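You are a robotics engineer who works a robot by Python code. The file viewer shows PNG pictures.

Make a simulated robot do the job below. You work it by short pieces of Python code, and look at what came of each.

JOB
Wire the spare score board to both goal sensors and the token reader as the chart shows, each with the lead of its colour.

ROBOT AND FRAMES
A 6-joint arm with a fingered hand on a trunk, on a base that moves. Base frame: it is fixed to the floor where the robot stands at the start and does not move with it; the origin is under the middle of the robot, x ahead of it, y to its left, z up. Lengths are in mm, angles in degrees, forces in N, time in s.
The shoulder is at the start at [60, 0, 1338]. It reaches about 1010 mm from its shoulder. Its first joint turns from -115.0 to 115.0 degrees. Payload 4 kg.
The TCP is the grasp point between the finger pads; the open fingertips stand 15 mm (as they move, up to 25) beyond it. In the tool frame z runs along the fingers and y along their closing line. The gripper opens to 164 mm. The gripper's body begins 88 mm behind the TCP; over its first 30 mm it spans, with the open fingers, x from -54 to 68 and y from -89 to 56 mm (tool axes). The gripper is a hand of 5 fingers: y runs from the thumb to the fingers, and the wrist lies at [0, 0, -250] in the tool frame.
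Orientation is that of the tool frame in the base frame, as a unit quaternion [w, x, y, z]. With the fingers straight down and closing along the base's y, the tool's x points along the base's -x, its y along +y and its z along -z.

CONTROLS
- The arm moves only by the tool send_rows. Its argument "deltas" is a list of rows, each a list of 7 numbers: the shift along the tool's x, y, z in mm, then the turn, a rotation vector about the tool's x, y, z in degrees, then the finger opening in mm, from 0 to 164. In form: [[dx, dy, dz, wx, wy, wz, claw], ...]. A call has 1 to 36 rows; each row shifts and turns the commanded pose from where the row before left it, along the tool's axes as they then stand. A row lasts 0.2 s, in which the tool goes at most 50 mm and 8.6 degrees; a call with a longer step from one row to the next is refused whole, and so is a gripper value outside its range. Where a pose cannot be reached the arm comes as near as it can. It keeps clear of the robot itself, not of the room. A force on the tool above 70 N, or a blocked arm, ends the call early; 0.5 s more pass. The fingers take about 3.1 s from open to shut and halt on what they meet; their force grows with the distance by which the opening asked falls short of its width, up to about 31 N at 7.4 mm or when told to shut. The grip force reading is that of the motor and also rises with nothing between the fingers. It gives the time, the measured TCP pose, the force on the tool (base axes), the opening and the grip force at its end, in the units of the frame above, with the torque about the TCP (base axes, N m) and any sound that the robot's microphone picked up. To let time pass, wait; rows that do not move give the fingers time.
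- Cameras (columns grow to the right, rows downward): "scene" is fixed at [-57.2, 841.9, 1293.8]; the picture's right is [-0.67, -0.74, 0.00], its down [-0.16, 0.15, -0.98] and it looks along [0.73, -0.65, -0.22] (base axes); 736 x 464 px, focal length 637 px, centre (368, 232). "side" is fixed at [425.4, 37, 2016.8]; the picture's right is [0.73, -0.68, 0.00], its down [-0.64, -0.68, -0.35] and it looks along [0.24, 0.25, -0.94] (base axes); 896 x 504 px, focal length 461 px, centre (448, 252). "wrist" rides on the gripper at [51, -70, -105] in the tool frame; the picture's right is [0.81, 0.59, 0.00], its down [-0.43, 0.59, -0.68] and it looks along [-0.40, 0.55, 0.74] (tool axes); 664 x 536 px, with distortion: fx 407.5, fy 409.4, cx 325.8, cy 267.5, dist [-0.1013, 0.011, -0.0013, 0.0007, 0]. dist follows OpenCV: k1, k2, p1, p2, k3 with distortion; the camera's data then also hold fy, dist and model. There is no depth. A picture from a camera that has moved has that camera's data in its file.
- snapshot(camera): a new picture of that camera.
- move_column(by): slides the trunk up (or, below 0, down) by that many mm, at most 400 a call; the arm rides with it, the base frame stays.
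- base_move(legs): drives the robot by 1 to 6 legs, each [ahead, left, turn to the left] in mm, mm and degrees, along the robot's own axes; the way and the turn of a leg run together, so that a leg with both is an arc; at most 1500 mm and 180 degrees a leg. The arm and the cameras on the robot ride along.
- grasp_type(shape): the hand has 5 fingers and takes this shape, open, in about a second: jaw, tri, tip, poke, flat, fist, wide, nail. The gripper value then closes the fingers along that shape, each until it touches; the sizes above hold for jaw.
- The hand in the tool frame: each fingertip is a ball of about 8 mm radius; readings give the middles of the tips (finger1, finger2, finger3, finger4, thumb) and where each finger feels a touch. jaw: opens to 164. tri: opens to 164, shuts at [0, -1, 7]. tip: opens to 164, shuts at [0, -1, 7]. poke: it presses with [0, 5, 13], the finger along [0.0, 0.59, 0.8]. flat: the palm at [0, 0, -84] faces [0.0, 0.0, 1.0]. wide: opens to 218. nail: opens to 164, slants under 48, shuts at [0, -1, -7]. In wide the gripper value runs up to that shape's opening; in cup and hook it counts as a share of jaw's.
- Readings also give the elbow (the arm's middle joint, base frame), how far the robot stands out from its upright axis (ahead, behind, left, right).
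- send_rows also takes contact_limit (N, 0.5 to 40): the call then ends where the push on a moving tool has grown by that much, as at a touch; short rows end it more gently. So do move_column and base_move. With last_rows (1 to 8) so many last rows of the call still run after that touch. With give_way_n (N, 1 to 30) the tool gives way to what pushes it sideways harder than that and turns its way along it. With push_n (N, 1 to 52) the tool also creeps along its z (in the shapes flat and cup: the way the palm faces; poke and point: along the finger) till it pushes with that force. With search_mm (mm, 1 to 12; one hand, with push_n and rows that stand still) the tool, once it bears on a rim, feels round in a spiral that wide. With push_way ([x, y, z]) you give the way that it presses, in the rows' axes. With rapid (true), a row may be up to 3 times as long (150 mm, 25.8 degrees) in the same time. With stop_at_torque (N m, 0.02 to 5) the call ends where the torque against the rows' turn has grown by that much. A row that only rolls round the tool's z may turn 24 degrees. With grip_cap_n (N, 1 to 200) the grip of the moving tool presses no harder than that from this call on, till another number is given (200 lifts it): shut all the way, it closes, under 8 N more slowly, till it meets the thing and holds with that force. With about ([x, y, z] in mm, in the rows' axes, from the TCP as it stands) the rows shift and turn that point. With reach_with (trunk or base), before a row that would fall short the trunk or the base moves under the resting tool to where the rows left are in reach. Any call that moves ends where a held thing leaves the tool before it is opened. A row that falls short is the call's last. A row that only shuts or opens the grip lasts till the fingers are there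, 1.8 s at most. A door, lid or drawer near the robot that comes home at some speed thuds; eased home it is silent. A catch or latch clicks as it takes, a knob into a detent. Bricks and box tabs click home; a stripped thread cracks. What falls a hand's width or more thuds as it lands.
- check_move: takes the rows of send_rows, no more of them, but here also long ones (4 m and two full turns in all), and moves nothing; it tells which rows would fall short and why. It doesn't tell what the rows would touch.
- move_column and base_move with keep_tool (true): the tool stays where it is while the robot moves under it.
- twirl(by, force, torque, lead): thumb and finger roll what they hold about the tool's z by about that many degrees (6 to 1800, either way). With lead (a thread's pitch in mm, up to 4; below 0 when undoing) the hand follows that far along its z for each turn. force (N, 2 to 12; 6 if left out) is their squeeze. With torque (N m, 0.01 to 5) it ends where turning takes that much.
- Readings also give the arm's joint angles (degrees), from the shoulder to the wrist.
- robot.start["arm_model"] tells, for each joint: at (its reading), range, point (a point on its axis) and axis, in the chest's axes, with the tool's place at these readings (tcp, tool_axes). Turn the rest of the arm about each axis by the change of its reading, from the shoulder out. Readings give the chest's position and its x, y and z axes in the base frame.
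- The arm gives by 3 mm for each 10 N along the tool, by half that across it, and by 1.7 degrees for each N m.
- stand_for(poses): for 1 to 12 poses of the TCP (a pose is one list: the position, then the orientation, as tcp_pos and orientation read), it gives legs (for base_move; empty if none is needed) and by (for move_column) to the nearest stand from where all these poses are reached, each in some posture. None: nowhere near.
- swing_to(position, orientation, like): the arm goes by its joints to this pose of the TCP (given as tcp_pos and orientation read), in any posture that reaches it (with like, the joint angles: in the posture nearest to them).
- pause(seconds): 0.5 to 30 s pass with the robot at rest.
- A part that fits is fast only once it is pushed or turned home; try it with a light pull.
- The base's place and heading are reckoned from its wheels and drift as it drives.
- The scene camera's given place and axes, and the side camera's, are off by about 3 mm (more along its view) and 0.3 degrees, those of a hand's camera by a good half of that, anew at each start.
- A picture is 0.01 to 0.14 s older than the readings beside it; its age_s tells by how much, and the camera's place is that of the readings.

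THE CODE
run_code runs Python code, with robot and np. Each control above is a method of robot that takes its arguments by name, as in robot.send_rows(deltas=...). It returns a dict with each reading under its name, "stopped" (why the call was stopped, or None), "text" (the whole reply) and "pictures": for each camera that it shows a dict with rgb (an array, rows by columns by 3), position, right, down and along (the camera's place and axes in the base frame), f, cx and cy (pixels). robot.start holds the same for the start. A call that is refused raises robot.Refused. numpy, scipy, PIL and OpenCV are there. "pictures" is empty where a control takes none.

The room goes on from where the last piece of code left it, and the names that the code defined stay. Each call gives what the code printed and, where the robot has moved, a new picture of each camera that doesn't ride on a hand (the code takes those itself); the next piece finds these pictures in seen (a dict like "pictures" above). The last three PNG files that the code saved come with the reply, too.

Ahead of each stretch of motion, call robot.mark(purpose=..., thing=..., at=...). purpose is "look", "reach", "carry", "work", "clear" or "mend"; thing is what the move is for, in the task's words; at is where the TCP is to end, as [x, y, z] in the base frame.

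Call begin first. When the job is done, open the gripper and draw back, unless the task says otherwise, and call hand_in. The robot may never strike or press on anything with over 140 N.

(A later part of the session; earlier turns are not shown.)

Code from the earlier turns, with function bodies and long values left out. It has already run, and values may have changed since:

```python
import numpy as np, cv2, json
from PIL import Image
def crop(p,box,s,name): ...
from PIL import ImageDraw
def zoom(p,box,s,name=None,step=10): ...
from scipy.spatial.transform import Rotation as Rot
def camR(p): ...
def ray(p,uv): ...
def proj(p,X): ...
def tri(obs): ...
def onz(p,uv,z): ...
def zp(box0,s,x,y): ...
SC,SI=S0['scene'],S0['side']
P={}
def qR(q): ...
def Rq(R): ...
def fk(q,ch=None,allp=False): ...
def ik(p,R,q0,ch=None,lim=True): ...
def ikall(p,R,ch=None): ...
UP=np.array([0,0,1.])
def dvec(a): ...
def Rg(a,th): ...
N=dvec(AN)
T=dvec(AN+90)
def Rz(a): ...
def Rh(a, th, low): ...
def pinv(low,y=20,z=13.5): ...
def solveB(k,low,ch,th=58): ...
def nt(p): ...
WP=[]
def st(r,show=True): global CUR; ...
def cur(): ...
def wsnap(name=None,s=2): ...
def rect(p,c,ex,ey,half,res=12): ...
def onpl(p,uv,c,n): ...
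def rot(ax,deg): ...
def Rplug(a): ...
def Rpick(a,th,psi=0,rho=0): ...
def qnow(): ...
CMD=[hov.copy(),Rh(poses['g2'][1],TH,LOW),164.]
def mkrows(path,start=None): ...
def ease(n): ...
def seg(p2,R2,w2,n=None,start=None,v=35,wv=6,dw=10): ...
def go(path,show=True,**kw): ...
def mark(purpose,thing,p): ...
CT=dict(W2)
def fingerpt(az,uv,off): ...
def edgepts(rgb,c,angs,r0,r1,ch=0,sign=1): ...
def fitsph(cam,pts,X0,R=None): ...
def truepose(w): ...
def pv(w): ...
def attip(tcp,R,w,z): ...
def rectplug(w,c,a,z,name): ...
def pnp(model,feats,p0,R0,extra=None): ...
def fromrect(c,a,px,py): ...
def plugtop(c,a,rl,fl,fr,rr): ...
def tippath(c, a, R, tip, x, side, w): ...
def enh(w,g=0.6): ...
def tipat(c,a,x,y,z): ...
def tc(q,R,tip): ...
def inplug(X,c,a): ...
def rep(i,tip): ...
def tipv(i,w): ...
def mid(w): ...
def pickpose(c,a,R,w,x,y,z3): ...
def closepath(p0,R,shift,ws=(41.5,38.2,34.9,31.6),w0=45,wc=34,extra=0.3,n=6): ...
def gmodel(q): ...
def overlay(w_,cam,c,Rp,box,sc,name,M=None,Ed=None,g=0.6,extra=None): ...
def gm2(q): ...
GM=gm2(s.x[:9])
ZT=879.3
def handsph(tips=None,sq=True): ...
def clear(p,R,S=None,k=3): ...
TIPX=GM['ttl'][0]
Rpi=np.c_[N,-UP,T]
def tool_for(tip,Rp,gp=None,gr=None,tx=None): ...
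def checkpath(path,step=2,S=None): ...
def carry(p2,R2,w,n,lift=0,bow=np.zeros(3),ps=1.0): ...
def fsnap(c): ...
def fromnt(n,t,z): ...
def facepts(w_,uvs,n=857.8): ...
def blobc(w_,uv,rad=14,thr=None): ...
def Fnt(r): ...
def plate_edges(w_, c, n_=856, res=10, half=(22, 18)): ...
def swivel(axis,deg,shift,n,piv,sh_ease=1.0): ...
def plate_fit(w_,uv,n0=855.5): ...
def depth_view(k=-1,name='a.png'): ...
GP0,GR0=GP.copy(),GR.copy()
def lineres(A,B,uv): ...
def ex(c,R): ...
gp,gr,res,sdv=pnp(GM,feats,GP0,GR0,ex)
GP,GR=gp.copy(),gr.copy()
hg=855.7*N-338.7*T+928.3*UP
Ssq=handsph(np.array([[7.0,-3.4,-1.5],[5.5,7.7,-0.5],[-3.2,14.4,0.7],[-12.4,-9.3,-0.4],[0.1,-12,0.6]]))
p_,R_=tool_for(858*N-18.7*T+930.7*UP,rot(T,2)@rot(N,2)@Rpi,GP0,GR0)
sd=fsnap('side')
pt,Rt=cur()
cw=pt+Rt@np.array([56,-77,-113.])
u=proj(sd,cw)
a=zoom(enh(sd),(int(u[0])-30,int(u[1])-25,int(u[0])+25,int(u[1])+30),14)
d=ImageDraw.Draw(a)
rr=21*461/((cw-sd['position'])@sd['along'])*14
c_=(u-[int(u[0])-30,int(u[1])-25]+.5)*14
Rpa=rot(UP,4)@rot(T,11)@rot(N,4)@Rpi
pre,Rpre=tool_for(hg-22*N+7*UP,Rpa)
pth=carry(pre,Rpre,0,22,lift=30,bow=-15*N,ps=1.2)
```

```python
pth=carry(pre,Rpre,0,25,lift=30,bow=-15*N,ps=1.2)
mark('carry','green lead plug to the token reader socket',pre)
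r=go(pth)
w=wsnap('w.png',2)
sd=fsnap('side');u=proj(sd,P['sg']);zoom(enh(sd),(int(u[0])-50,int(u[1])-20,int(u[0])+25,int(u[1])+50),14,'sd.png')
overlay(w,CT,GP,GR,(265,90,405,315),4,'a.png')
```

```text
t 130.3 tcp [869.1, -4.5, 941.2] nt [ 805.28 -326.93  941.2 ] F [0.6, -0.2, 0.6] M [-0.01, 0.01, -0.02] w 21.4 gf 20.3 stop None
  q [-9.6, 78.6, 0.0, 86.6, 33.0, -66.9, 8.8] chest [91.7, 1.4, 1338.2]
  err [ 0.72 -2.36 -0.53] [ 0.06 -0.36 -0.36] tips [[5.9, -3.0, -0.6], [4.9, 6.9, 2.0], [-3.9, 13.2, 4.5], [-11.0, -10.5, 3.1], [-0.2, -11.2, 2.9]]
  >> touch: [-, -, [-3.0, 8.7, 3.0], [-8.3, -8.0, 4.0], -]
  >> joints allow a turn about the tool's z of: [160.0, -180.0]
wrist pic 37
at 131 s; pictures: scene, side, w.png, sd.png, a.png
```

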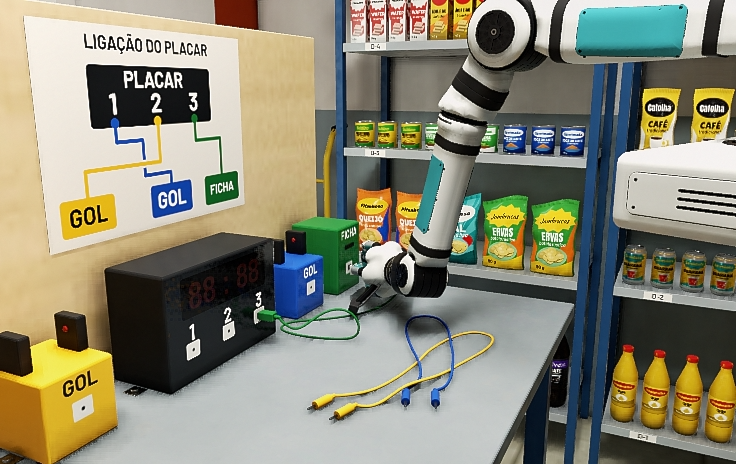

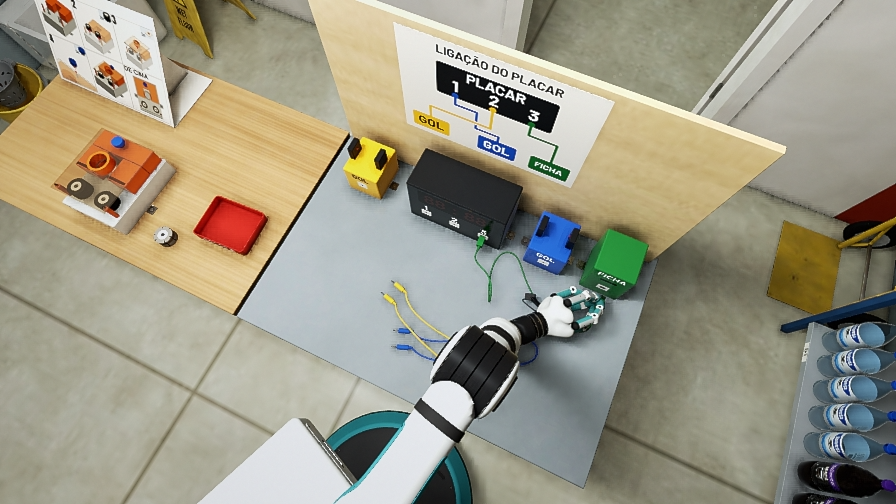

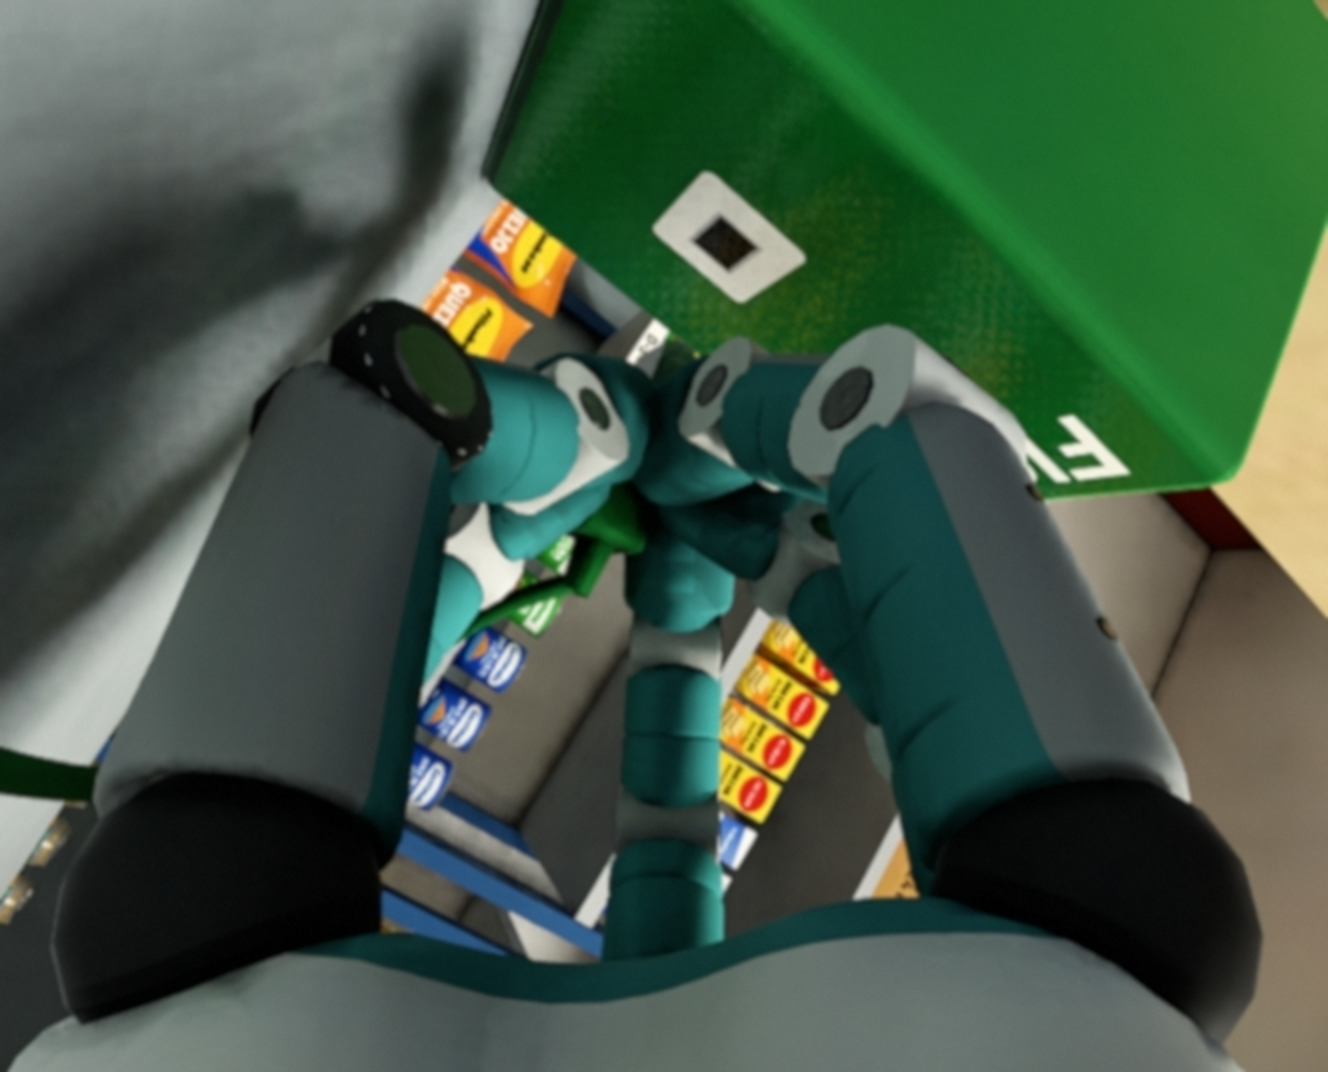

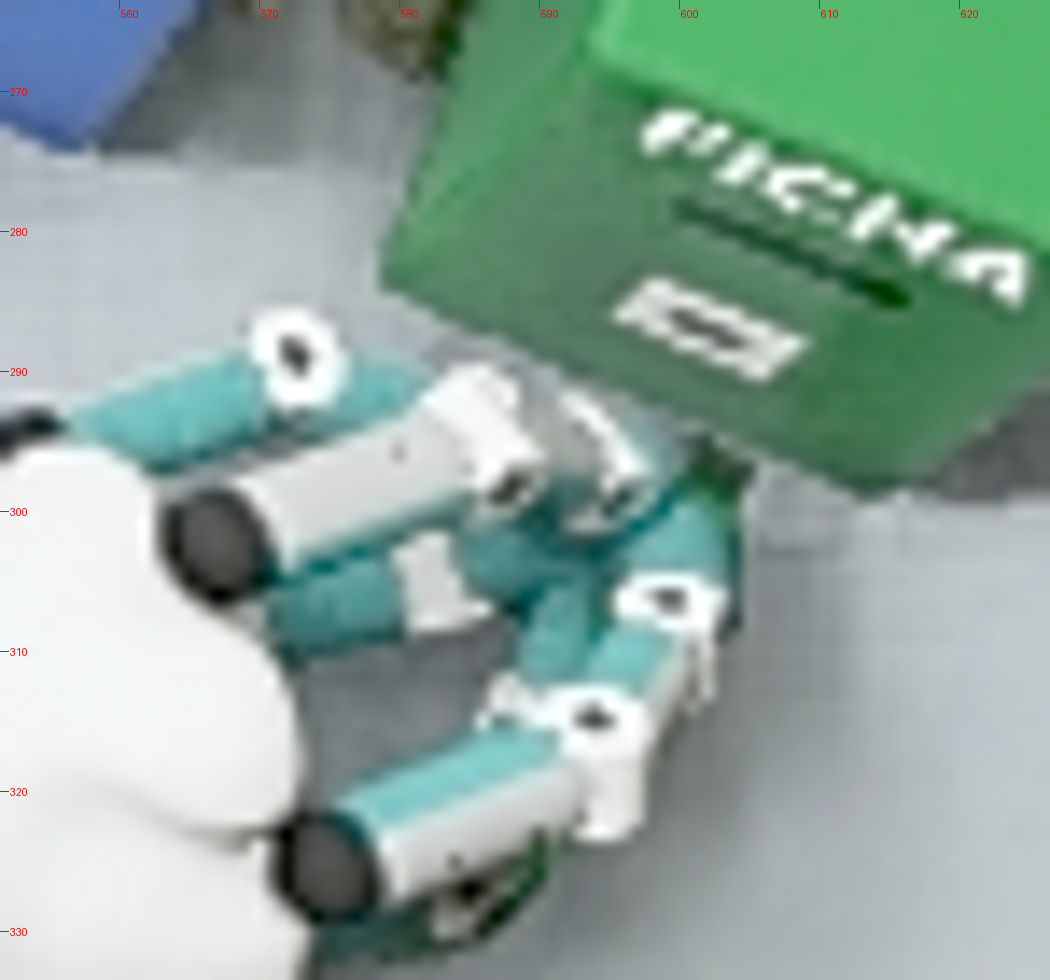

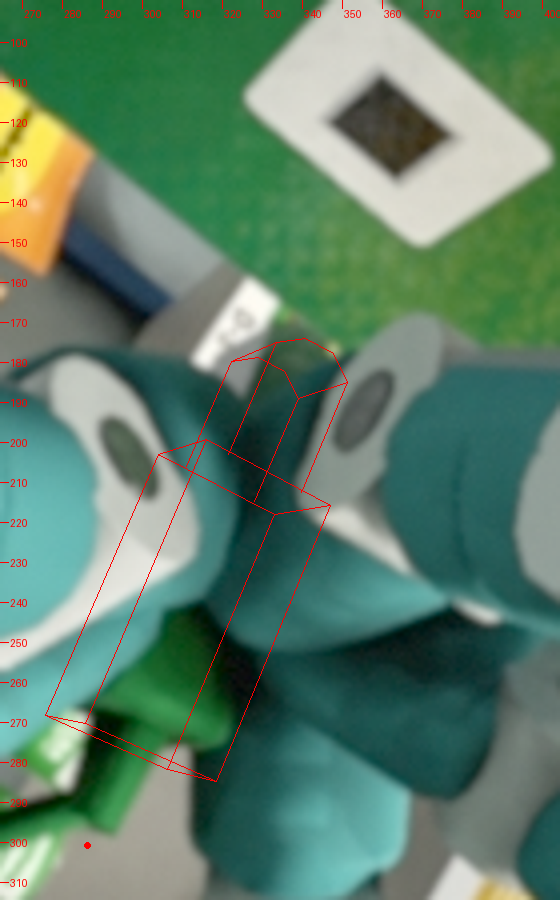

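```python
w=wsnap()
def avgpic(ws):
    w=dict(ws[-1]);w['rgb']=np.mean([x['rgb'] for x in ws],0).astype(np.uint8);return w
print(np.abs(WP[-1]['rgb'].astype(int)-WP[-2]['rgb']).mean(),WP[-1]['position'],WP[-2]['position'])
a=zoom(enh(w,0.5),(270,235,335,310),12);b=zoom(enh(w,0.5),(305,155,360,210),14)
im=Image.new('RGB',(1560,900));im.paste(a,(0,0));im.paste(b,(785,0));im.save('b.png')
a=zoom(enh(WP[-2],0.5),(270,235,335,310),12);b=zoom(w,(320,80,410,160),9)
im=Image.new('RGB',(1600,900));im.paste(a,(0,0));im.paste(b,(785,0));im.save('c.png')
```

```text
wrist pic 38
2.034951372654798 [787.4 101.5 909. ] [787.5 101.6 908.9]
at 133 s; pictures: b.png, c.png
```

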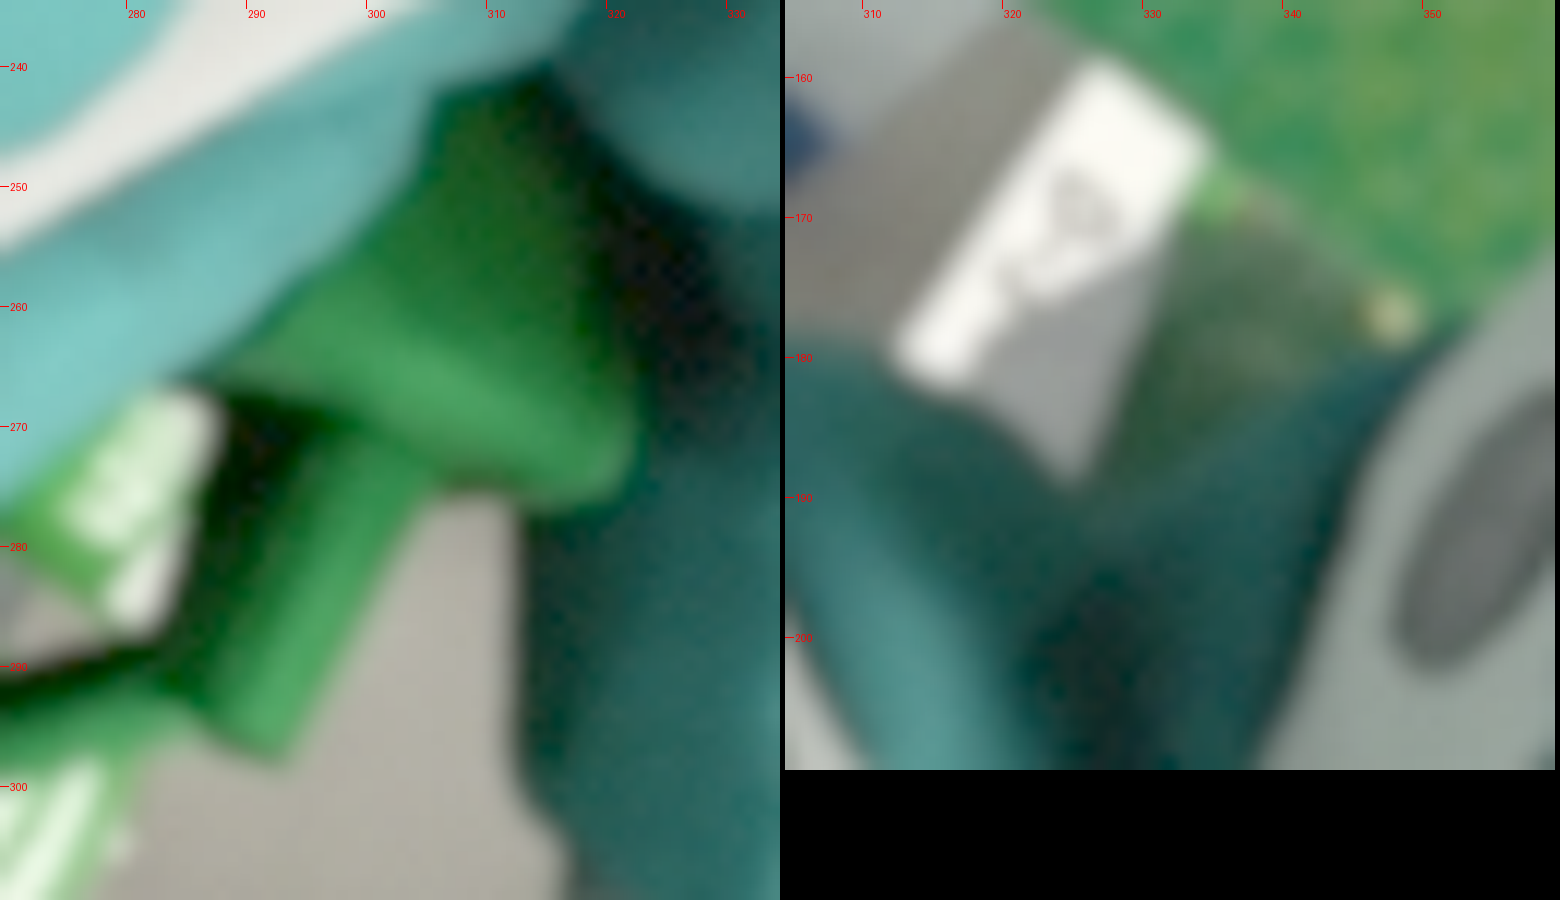

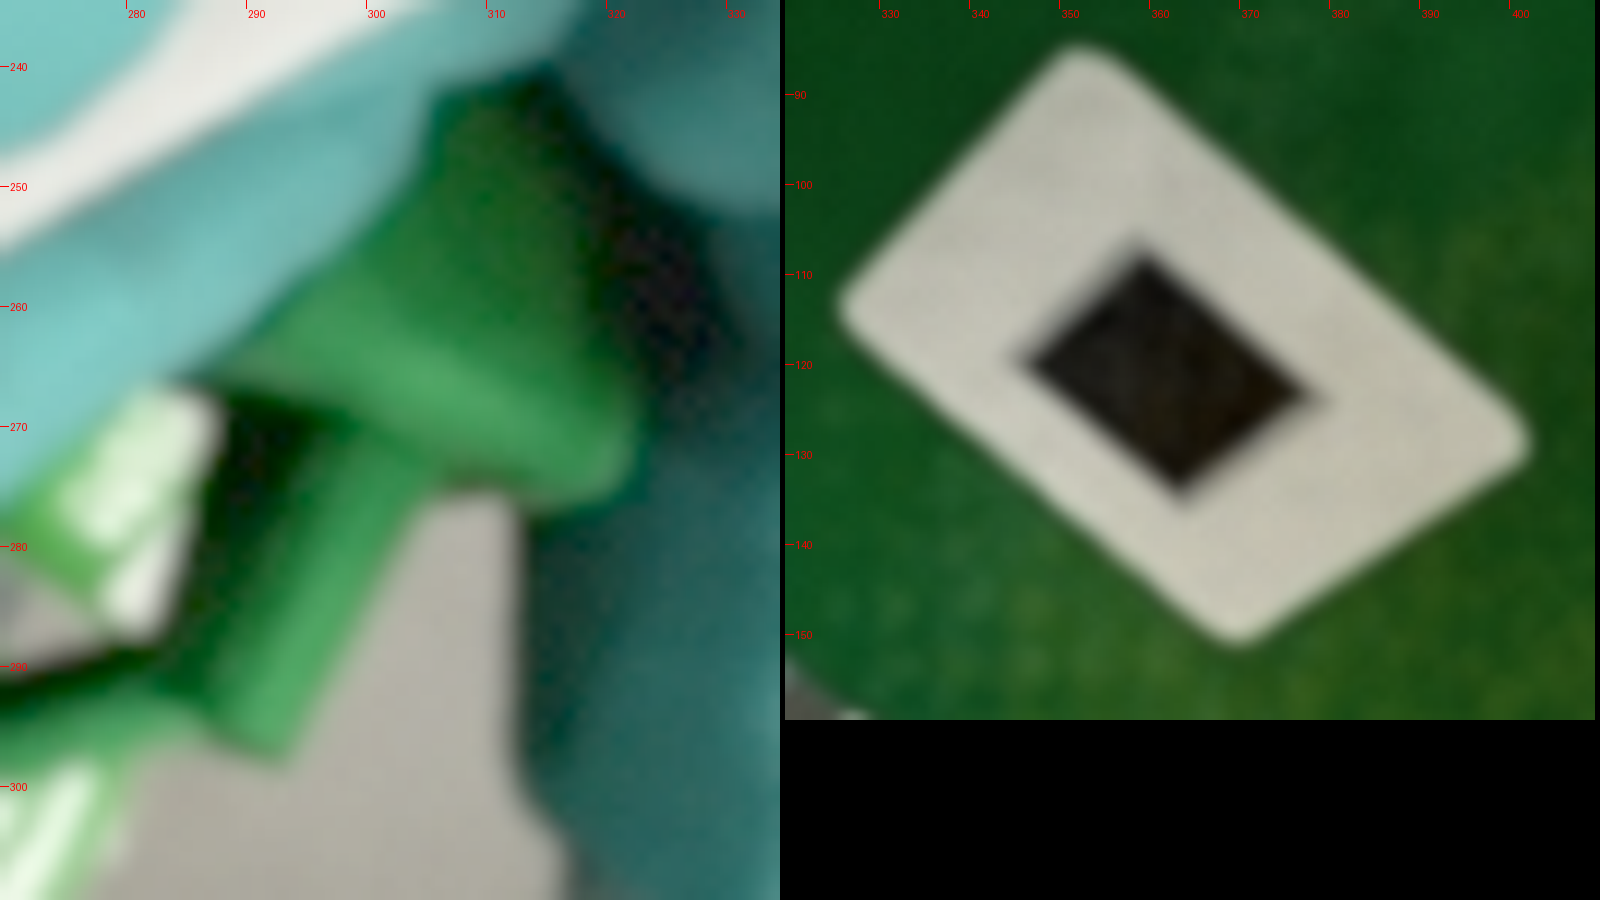

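```python
W38=WP[38]
GP1,GR1=GP.copy(),GR.copy()
feats={'ntl':(332,170.8),'ttl':(339.5,170),'rel':(288.3,295),'rtr':(321.3,278.3)}
def ex(c,R):
    return np.r_[lineres(c+R@GM['ntl'],c+R@GM['0tl'],(325.5,188.5)),lineres(c+R@GM['ntl'],c+R@GM['nbl'],(323,176.2)),lineres(c+R@GM['nbl'],c+R@GM['0bl'],(317,182.5)),
      lineres(c+R@GM['rbl'],c+R@GM['rbr'],(308,275.3)),lineres(c+R@GM['rbl'],c+R@GM['rbr'],(287,266.7)),
      0.3*(c-GP1-[1.6,-1.3,2.65]),0.12*np.degrees(Rot.from_matrix(GR1.T@R).as_rotvec())]
gp,gr,res,sdv=pnp(GM,feats,GP1,GR1,ex)
print(gp,gp-GP1,res.round(1),sdv)
print('rot vs before (plug axes)',np.degrees(Rot.from_matrix(GR1.T@gr).as_rotvec()))
tips=np.array(CUR['fingertips']);tch=[np.array(CUR['touch'][2]),np.array(CUR['touch'][3])]
for nm,x in [('t3',tips[2]),('t4',tips[3]),('c3',tch[0]),('c4',tch[1])]: print(nm,gr.T@(x-gp))
overlay(W38,CT,gp,gr,(265,155,365,310),6,'a.png')
def hole_fit(w_,uv,n0=855.5):
    ns=np.arange(n0-3,n0+3.1,0.5);sz=[];cc=[]
    for n_ in ns:
        c=onpl(w_,uv,n_*N,N);e=plate_edges(w_,c);sz.append([(e[1]-e[0])/28.4,(e[3]-e[2])/24.4]);cc.append(nt(c-T*(e[0]+e[1])/2-UP*(e[2]+e[3])/2))
    sz=np.array(sz);cc=np.array(cc);out=[]
    for s_ in (sz[:,0],sz[:,1],sz.mean(1)):
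        out.append([np.polyval(np.polyfit(s_,cc[:,j],1),1.0) for j in range(3)])
    return np.array(out)
print('sg',hole_fit(W38,(361.7,121.7)))
print('s3 in pic 25',hole_fit(WP[25],(356.7,114.3)))
pt,Rt=truepose(W38);tip=pt+Rt@(gp+gr@[TIPX,0,0]);print('tip',nt(tip),'tcp',nt(pt),'plug rot nt',np.degrees(Rot.from_matrix(np.c_[N,T,UP].T@Rt@gr@Rpi.T@np.c_[N,T,UP]).as_rotvec()))
```

```text
[-10.16   4.75  16.84] [-0.5   0.81  4.38] [ 0.4  0.2 -0.3 -0.1  0.9 -0.3 -0.8 -0.2  0.  -1.2  0.7 -0.9 -0.6 -0.6  0.6  0.5  0.3  0.2  0.2] [0.24 0.28 0.43 0.85 0.9  0.8 ]
rot vs before (plug axes) [2.11 1.26 1.32]
t3 [-7.17 -9.68 10.85]
t4 [-6.12 15.01 12.62]
c3 [-6.41 -5.77 13.56]
c4 [-4.45 11.67 13.23]
sg [[ 855.5  -335.3   929.31]
 [ 855.96 -336.03  929.42]
 [ 855.73 -335.67  929.37]]
s3 in pic 25 [[854.67 -12.51 929.7 ]
 [855.75 -14.6  929.87]
 [855.21 -13.55 929.78]]
tip [ 835.62 -343.98  934.02] tcp [ 804.79 -325.54  941.16] plug rot nt [ 5.52 12.3   1.89]
at 133 s; pictures: a.png
```

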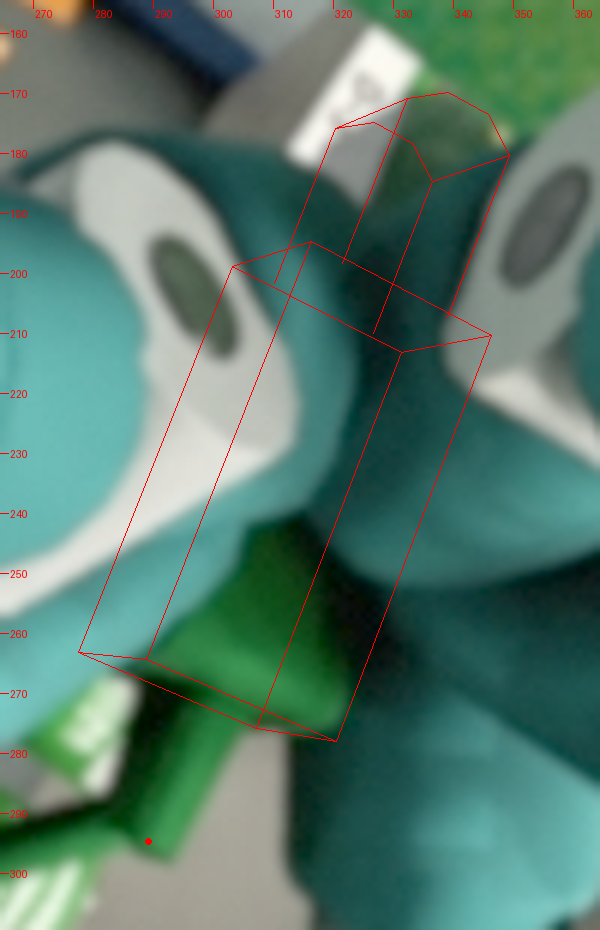

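```python
GP,GR=gp.copy(),gr.copy()
hg=855.7*N-338.2*T+929.4*UP
def sideavg(n=3):
    return avgpic([fsnap('side') for i in range(n)])
def platec(sd,u,rad=9):
    g=sd['rgb'].astype(float).min(2);x0,y0=int(round(u[0])),int(round(u[1]))
    yy,xx=np.mgrid[y0-rad+3:y0+rad-2,x0-rad:x0+rad+1];sub=g[y0-rad+3:y0+rad-2,x0-rad:x0+rad+1]
    wt=np.clip(sub-np.percentile(sub,30)-25,0,None);return np.array([(xx*wt).sum(),(yy*wt).sum()])/wt.sum()
sd=sideavg();uc=platec(sd,proj(sd,P['sg']));print(uc,proj(sd,P['sg']),proj(sd,hg))
def sideover(sd,uc,h,w_,name,M=None,Ed=None,sc=22):
    cam=dict(sd);du=uc-proj(sd,h);cam['cx']=sd['cx']+du[0];cam['cy']=sd['cy']+du[1]
    pt,Rt=truepose(w_);b=(int(uc[0])-18,int(uc[1])-10,int(uc[0])+18,int(uc[1])+26)
    pl=[h+T*a*14.2+UP*b_*12.2 for a,b_ in[(1,1),(1,-1),(-1,-1),(-1,1)]]
    a=overlay(sd,cam,pt+Rt@GP,Rt@GR,b,sc,None,M,Ed,g=0.7,extra=[(pl[i],pl[(i+1)%4]) for i in range(4)]+[(h,h-30*N)])
    im=Image.new('RGB',(a.width*2,a.height));im.paste(a,(0,0));im.paste(zoom(enh(sd,0.7),b,sc),(a.width,0));im.save(name)
sideover(sd,uc,hg,W38,'a.png')
```

```text
[602.64 286.36] [602.3  284.46] [604.36 285.71]
at 136 s; pictures: a.png
```

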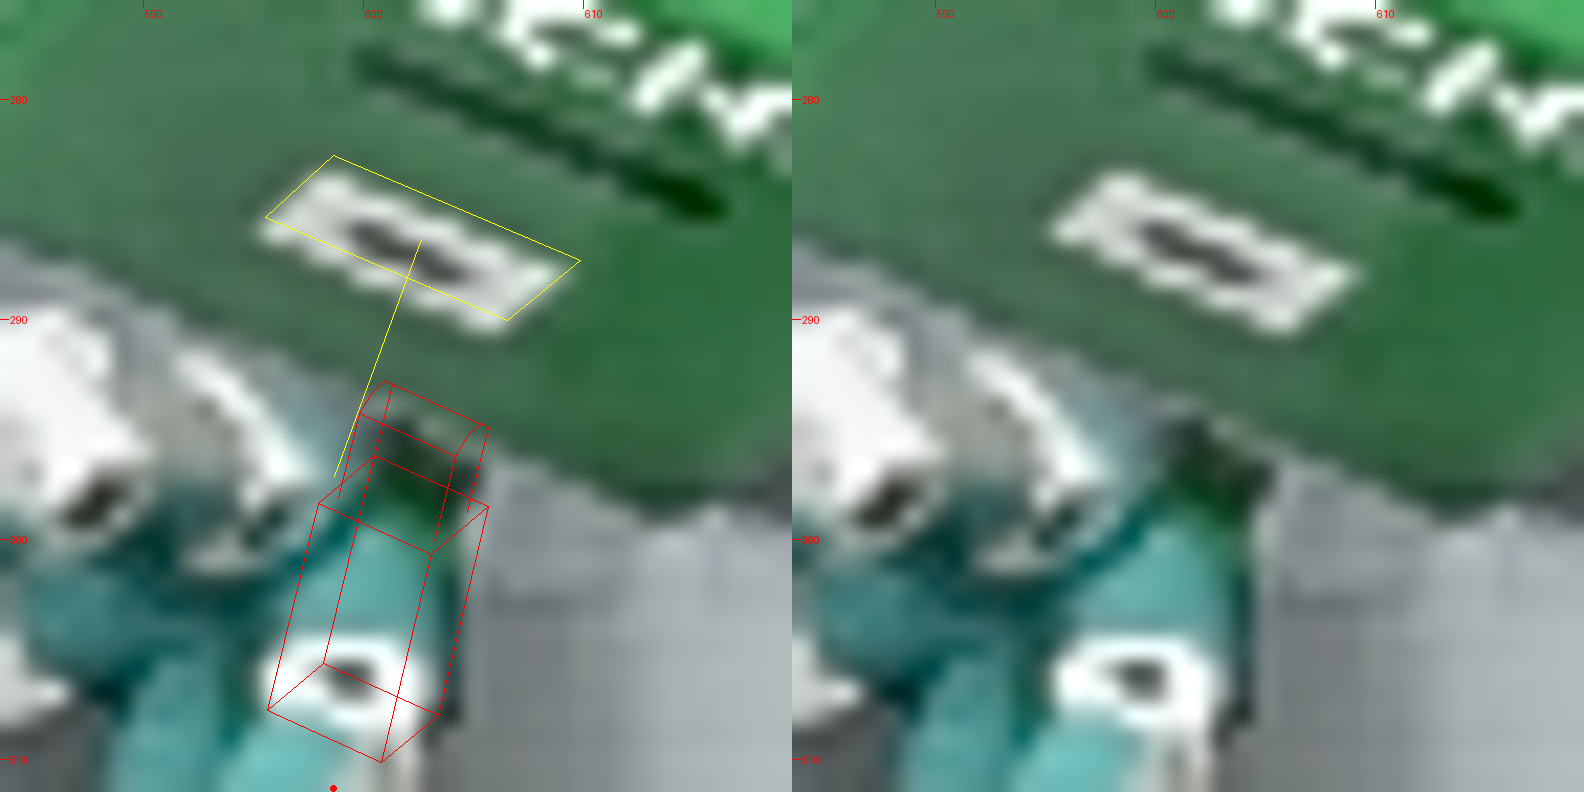

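```python
Ssq=handsph()
Rpa=rot(UP,2)@rot(T,13)@rot(N,4)@Rpi;ax=Rpa[:,0]
for d in (-4,0,5):
    p_,R_=tool_for(hg+d*ax,Rpa);print(d,nt(p_),clear(p_,R_,Ssq,4))
pt,Rt=truepose(W38);CMD[0]=pt.copy()
print('R err',np.degrees(Rot.from_matrix(Rt@CMD[1].T).as_rotvec()))
p_,R_=tool_for(hg-4.5*ax,Rpa)
mark('carry','green lead plug to the token reader socket',p_)
r=go(seg(p_,R_,0,n=5),contact_limit=3)
w=wsnap('w.png',1.5)
overlay(w,CT,GP,GR,(265,125,385,310),5,'b.png')
sd=sideavg(2);uc=np.array([602.3,287.0]);sideover(sd,uc,hg,w,'a.png')
pt,Rt=truepose(w);print('tip',nt(pt+Rt@(GP+GR@[TIPX,0,0])),'want',nt(hg-4.5*ax))
```

```text
-4 [ 821.11 -319.61  937.26] [(-2.5, 'cam', 'table'), (4.6, 'mj4', 'table'), (16.0, 'dj0', 'green'), (18.0, 'base4', 'table')]
0 [ 825.   -319.47  936.36] [(-3.4, 'cam', 'table'), (3.7, 'mj4', 'table'), (12.1, 'dj0', 'green'), (17.1, 'base4', 'table')]
5 [ 829.87 -319.3   935.23] [(-4.6, 'cam', 'table'), (2.6, 'mj4', 'table'), (7.2, 'dj0', 'green'), (12.9, 'dj1', 'green')]
R err [ 0.05 -0.24 -0.3 ]
t 137.3 tcp [881.8, 9.8, 936.3] nt [ 822.38 -318.37  936.3 ] F [0.1, -0.7, -1.3] M [0.02, -0.04, 0.02] w 21.4 gf 20.1 stop None
  q [-10.8, 80.7, 0.0, 82.4, 35.1, -66.1, 5.4] chest [91.7, 1.6, 1338.2]
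  err [ 1.17  1.82 -1.07] [ 0.11 -0.02  0.19] tips [[5.9, -3.0, -0.6], [4.9, 6.9, 2.0], [-3.9, 13.2, 4.5], [-11.0, -10.5, 3.1], [-0.2, -11.2, 2.9]]
  >> touch: [-, -, [-2.8, 9.1, 2.7], [-7.8, -7.7, 3.8], -]
  >> joints allow a turn about the tool's z of: [160.0, -170.0]
wrist pic 39
tip [ 852.31 -337.62  930.27] want [ 851.32 -338.35  930.41]
at 139 s; pictures: scene, side, w.png, b.png, a.png
```

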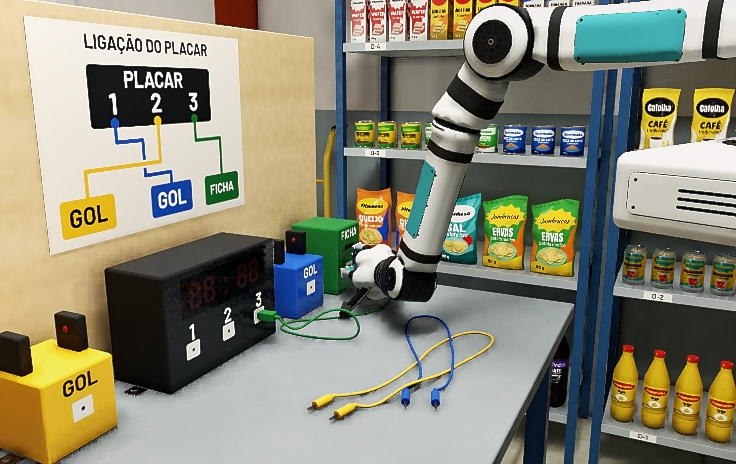

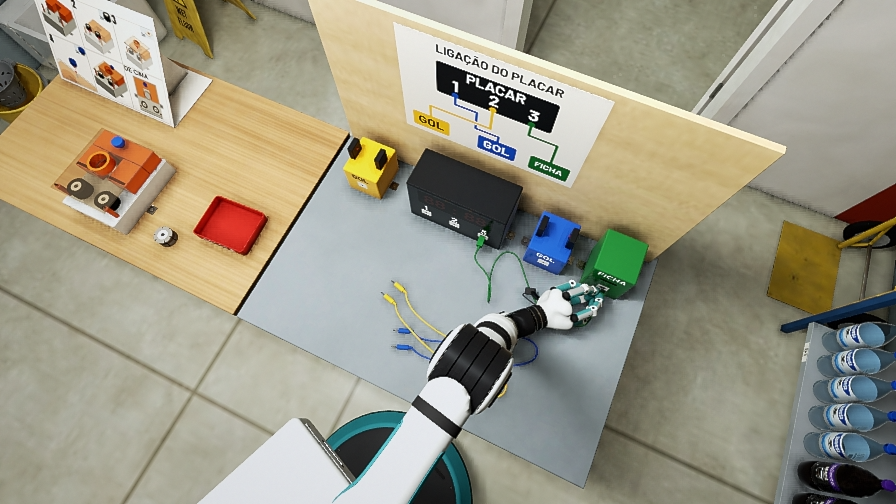

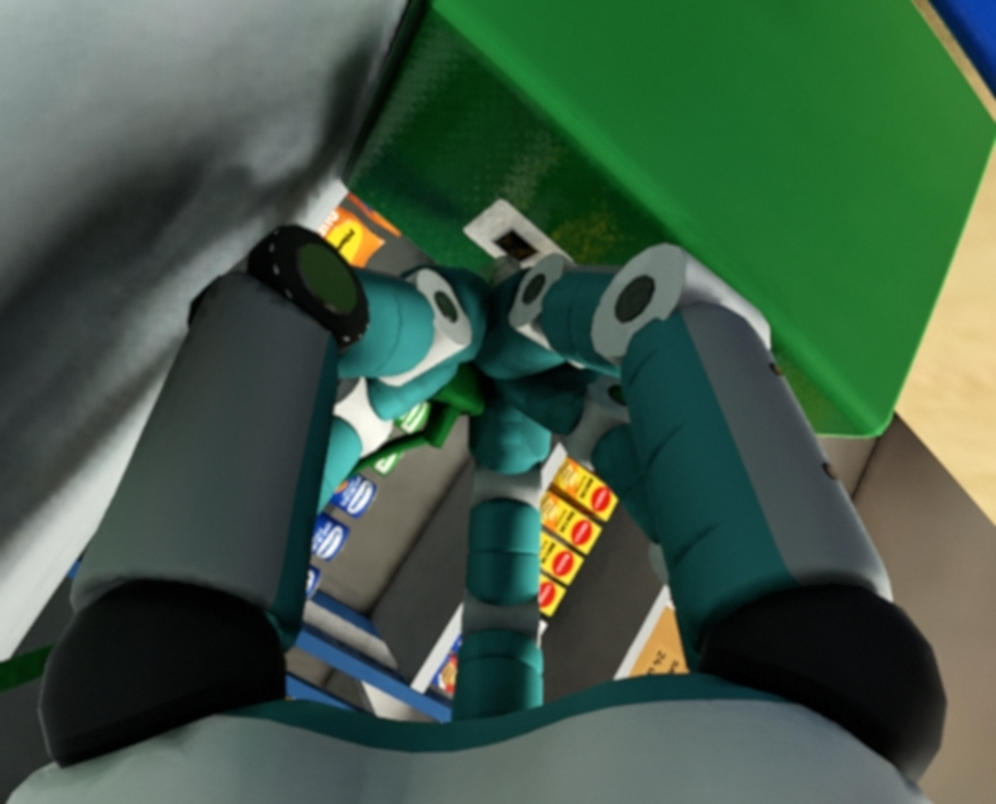

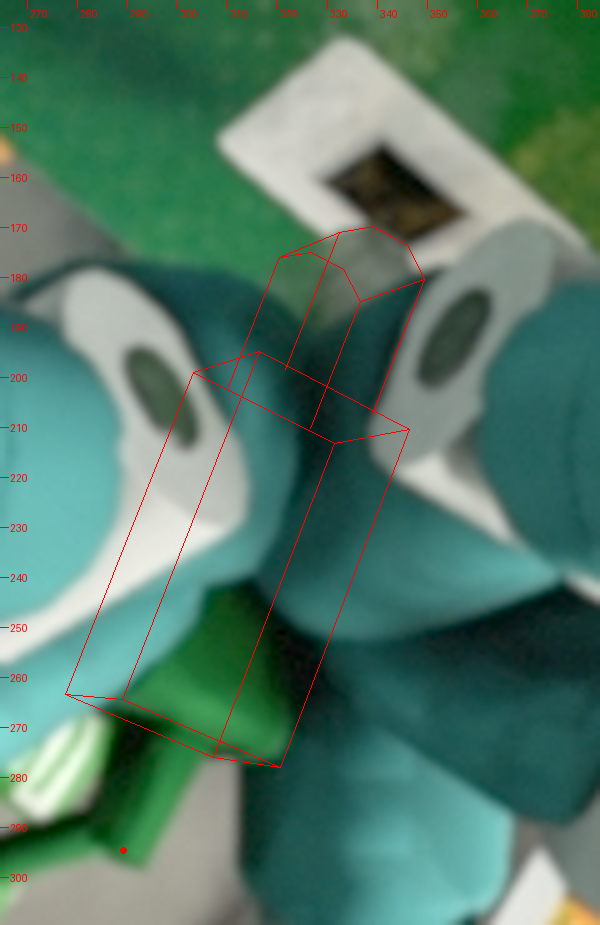

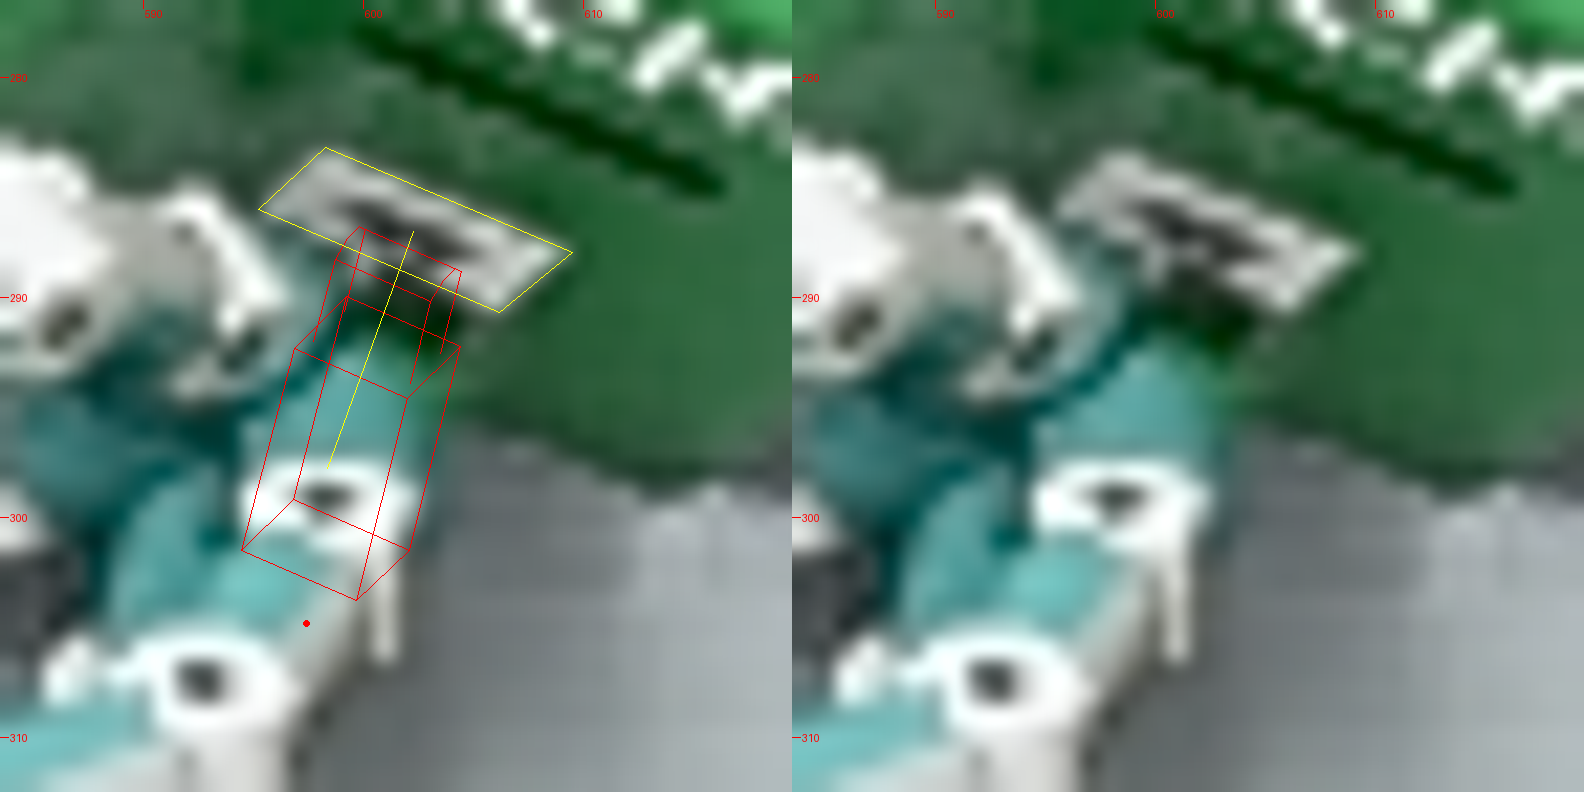

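```python
hc=facepts(w,[(341,153),(358.5,167.3),(328.3,161)],856.3);print(hc,'centre',(hc[1]+hc[2])/2)
p0,R0=CMD[0].copy(),CMD[1].copy()
tl=GP+GR@[TIPX,0,0]
pth=swivel(N,0.8,lambda s:ax*10*s+0.3*UP*min(1,3*s),10,tl)
mark('work','green lead plug into the token reader socket',pth[-1][0])
r=go(pth,contact_limit=3.5);Fnt(r)
w=wsnap('w.png',1.5)
overlay(w,CT,GP,GR,(265,125,385,310),5,'b.png')
sd=sideavg(2);sideover(sd,uc,hg,w,'a.png')
pt,Rt=truepose(w);print('tip',nt(pt+Rt@tl))
```

```text
[[ 856.3  -329.24  925.63]
 [ 856.3  -328.81  934.08]
 [ 856.3  -341.38  925.41]] centre [ 856.3  -335.1   929.75]
t 141.6 tcp [887.0, 11.2, 935.7] nt [ 827.73 -319.    935.7 ] F [-1.7, -0.2, -0.5] M [0.04, 0.04, -0.02] w 21.4 gf 20.5 stop stopped in row 10: the force on the tool changed by as much as was asked; the commanded pose now lies on the row's line, as far along as the tool got
  q [-11.0, 80.9, 0.0, 81.1, 35.8, -64.9, 4.9] chest [92.0, 0.9, 1338.4]
  err [-2.58 -0.62  0.02] [-0.32 -0.03 -0.19] tips [[5.9, -3.0, -0.6], [4.9, 6.9, 2.0], [-3.9, 13.2, 4.5], [-11.0, -10.5, 3.1], [-0.2, -11.2, 2.9]]
  >> touch: [-, -, [-2.8, 8.7, 2.3], [-7.8, -6.7, 4.4], -]
  >> joints allow a turn about the tool's z of: [160.0, -170.0]
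  >> stopped in row 10: the force on the tool changed by as much as was asked; the commanded pose now lies on the row's line, as far along as the tool got
F nt [-1.65  0.45 -0.5 ] M nt [ 0.05  0.02 -0.02]
wrist pic 40
tip [ 857.44 -339.76  928.87]
at 143 s; pictures: scene, side, w.png, b.png, a.png
```

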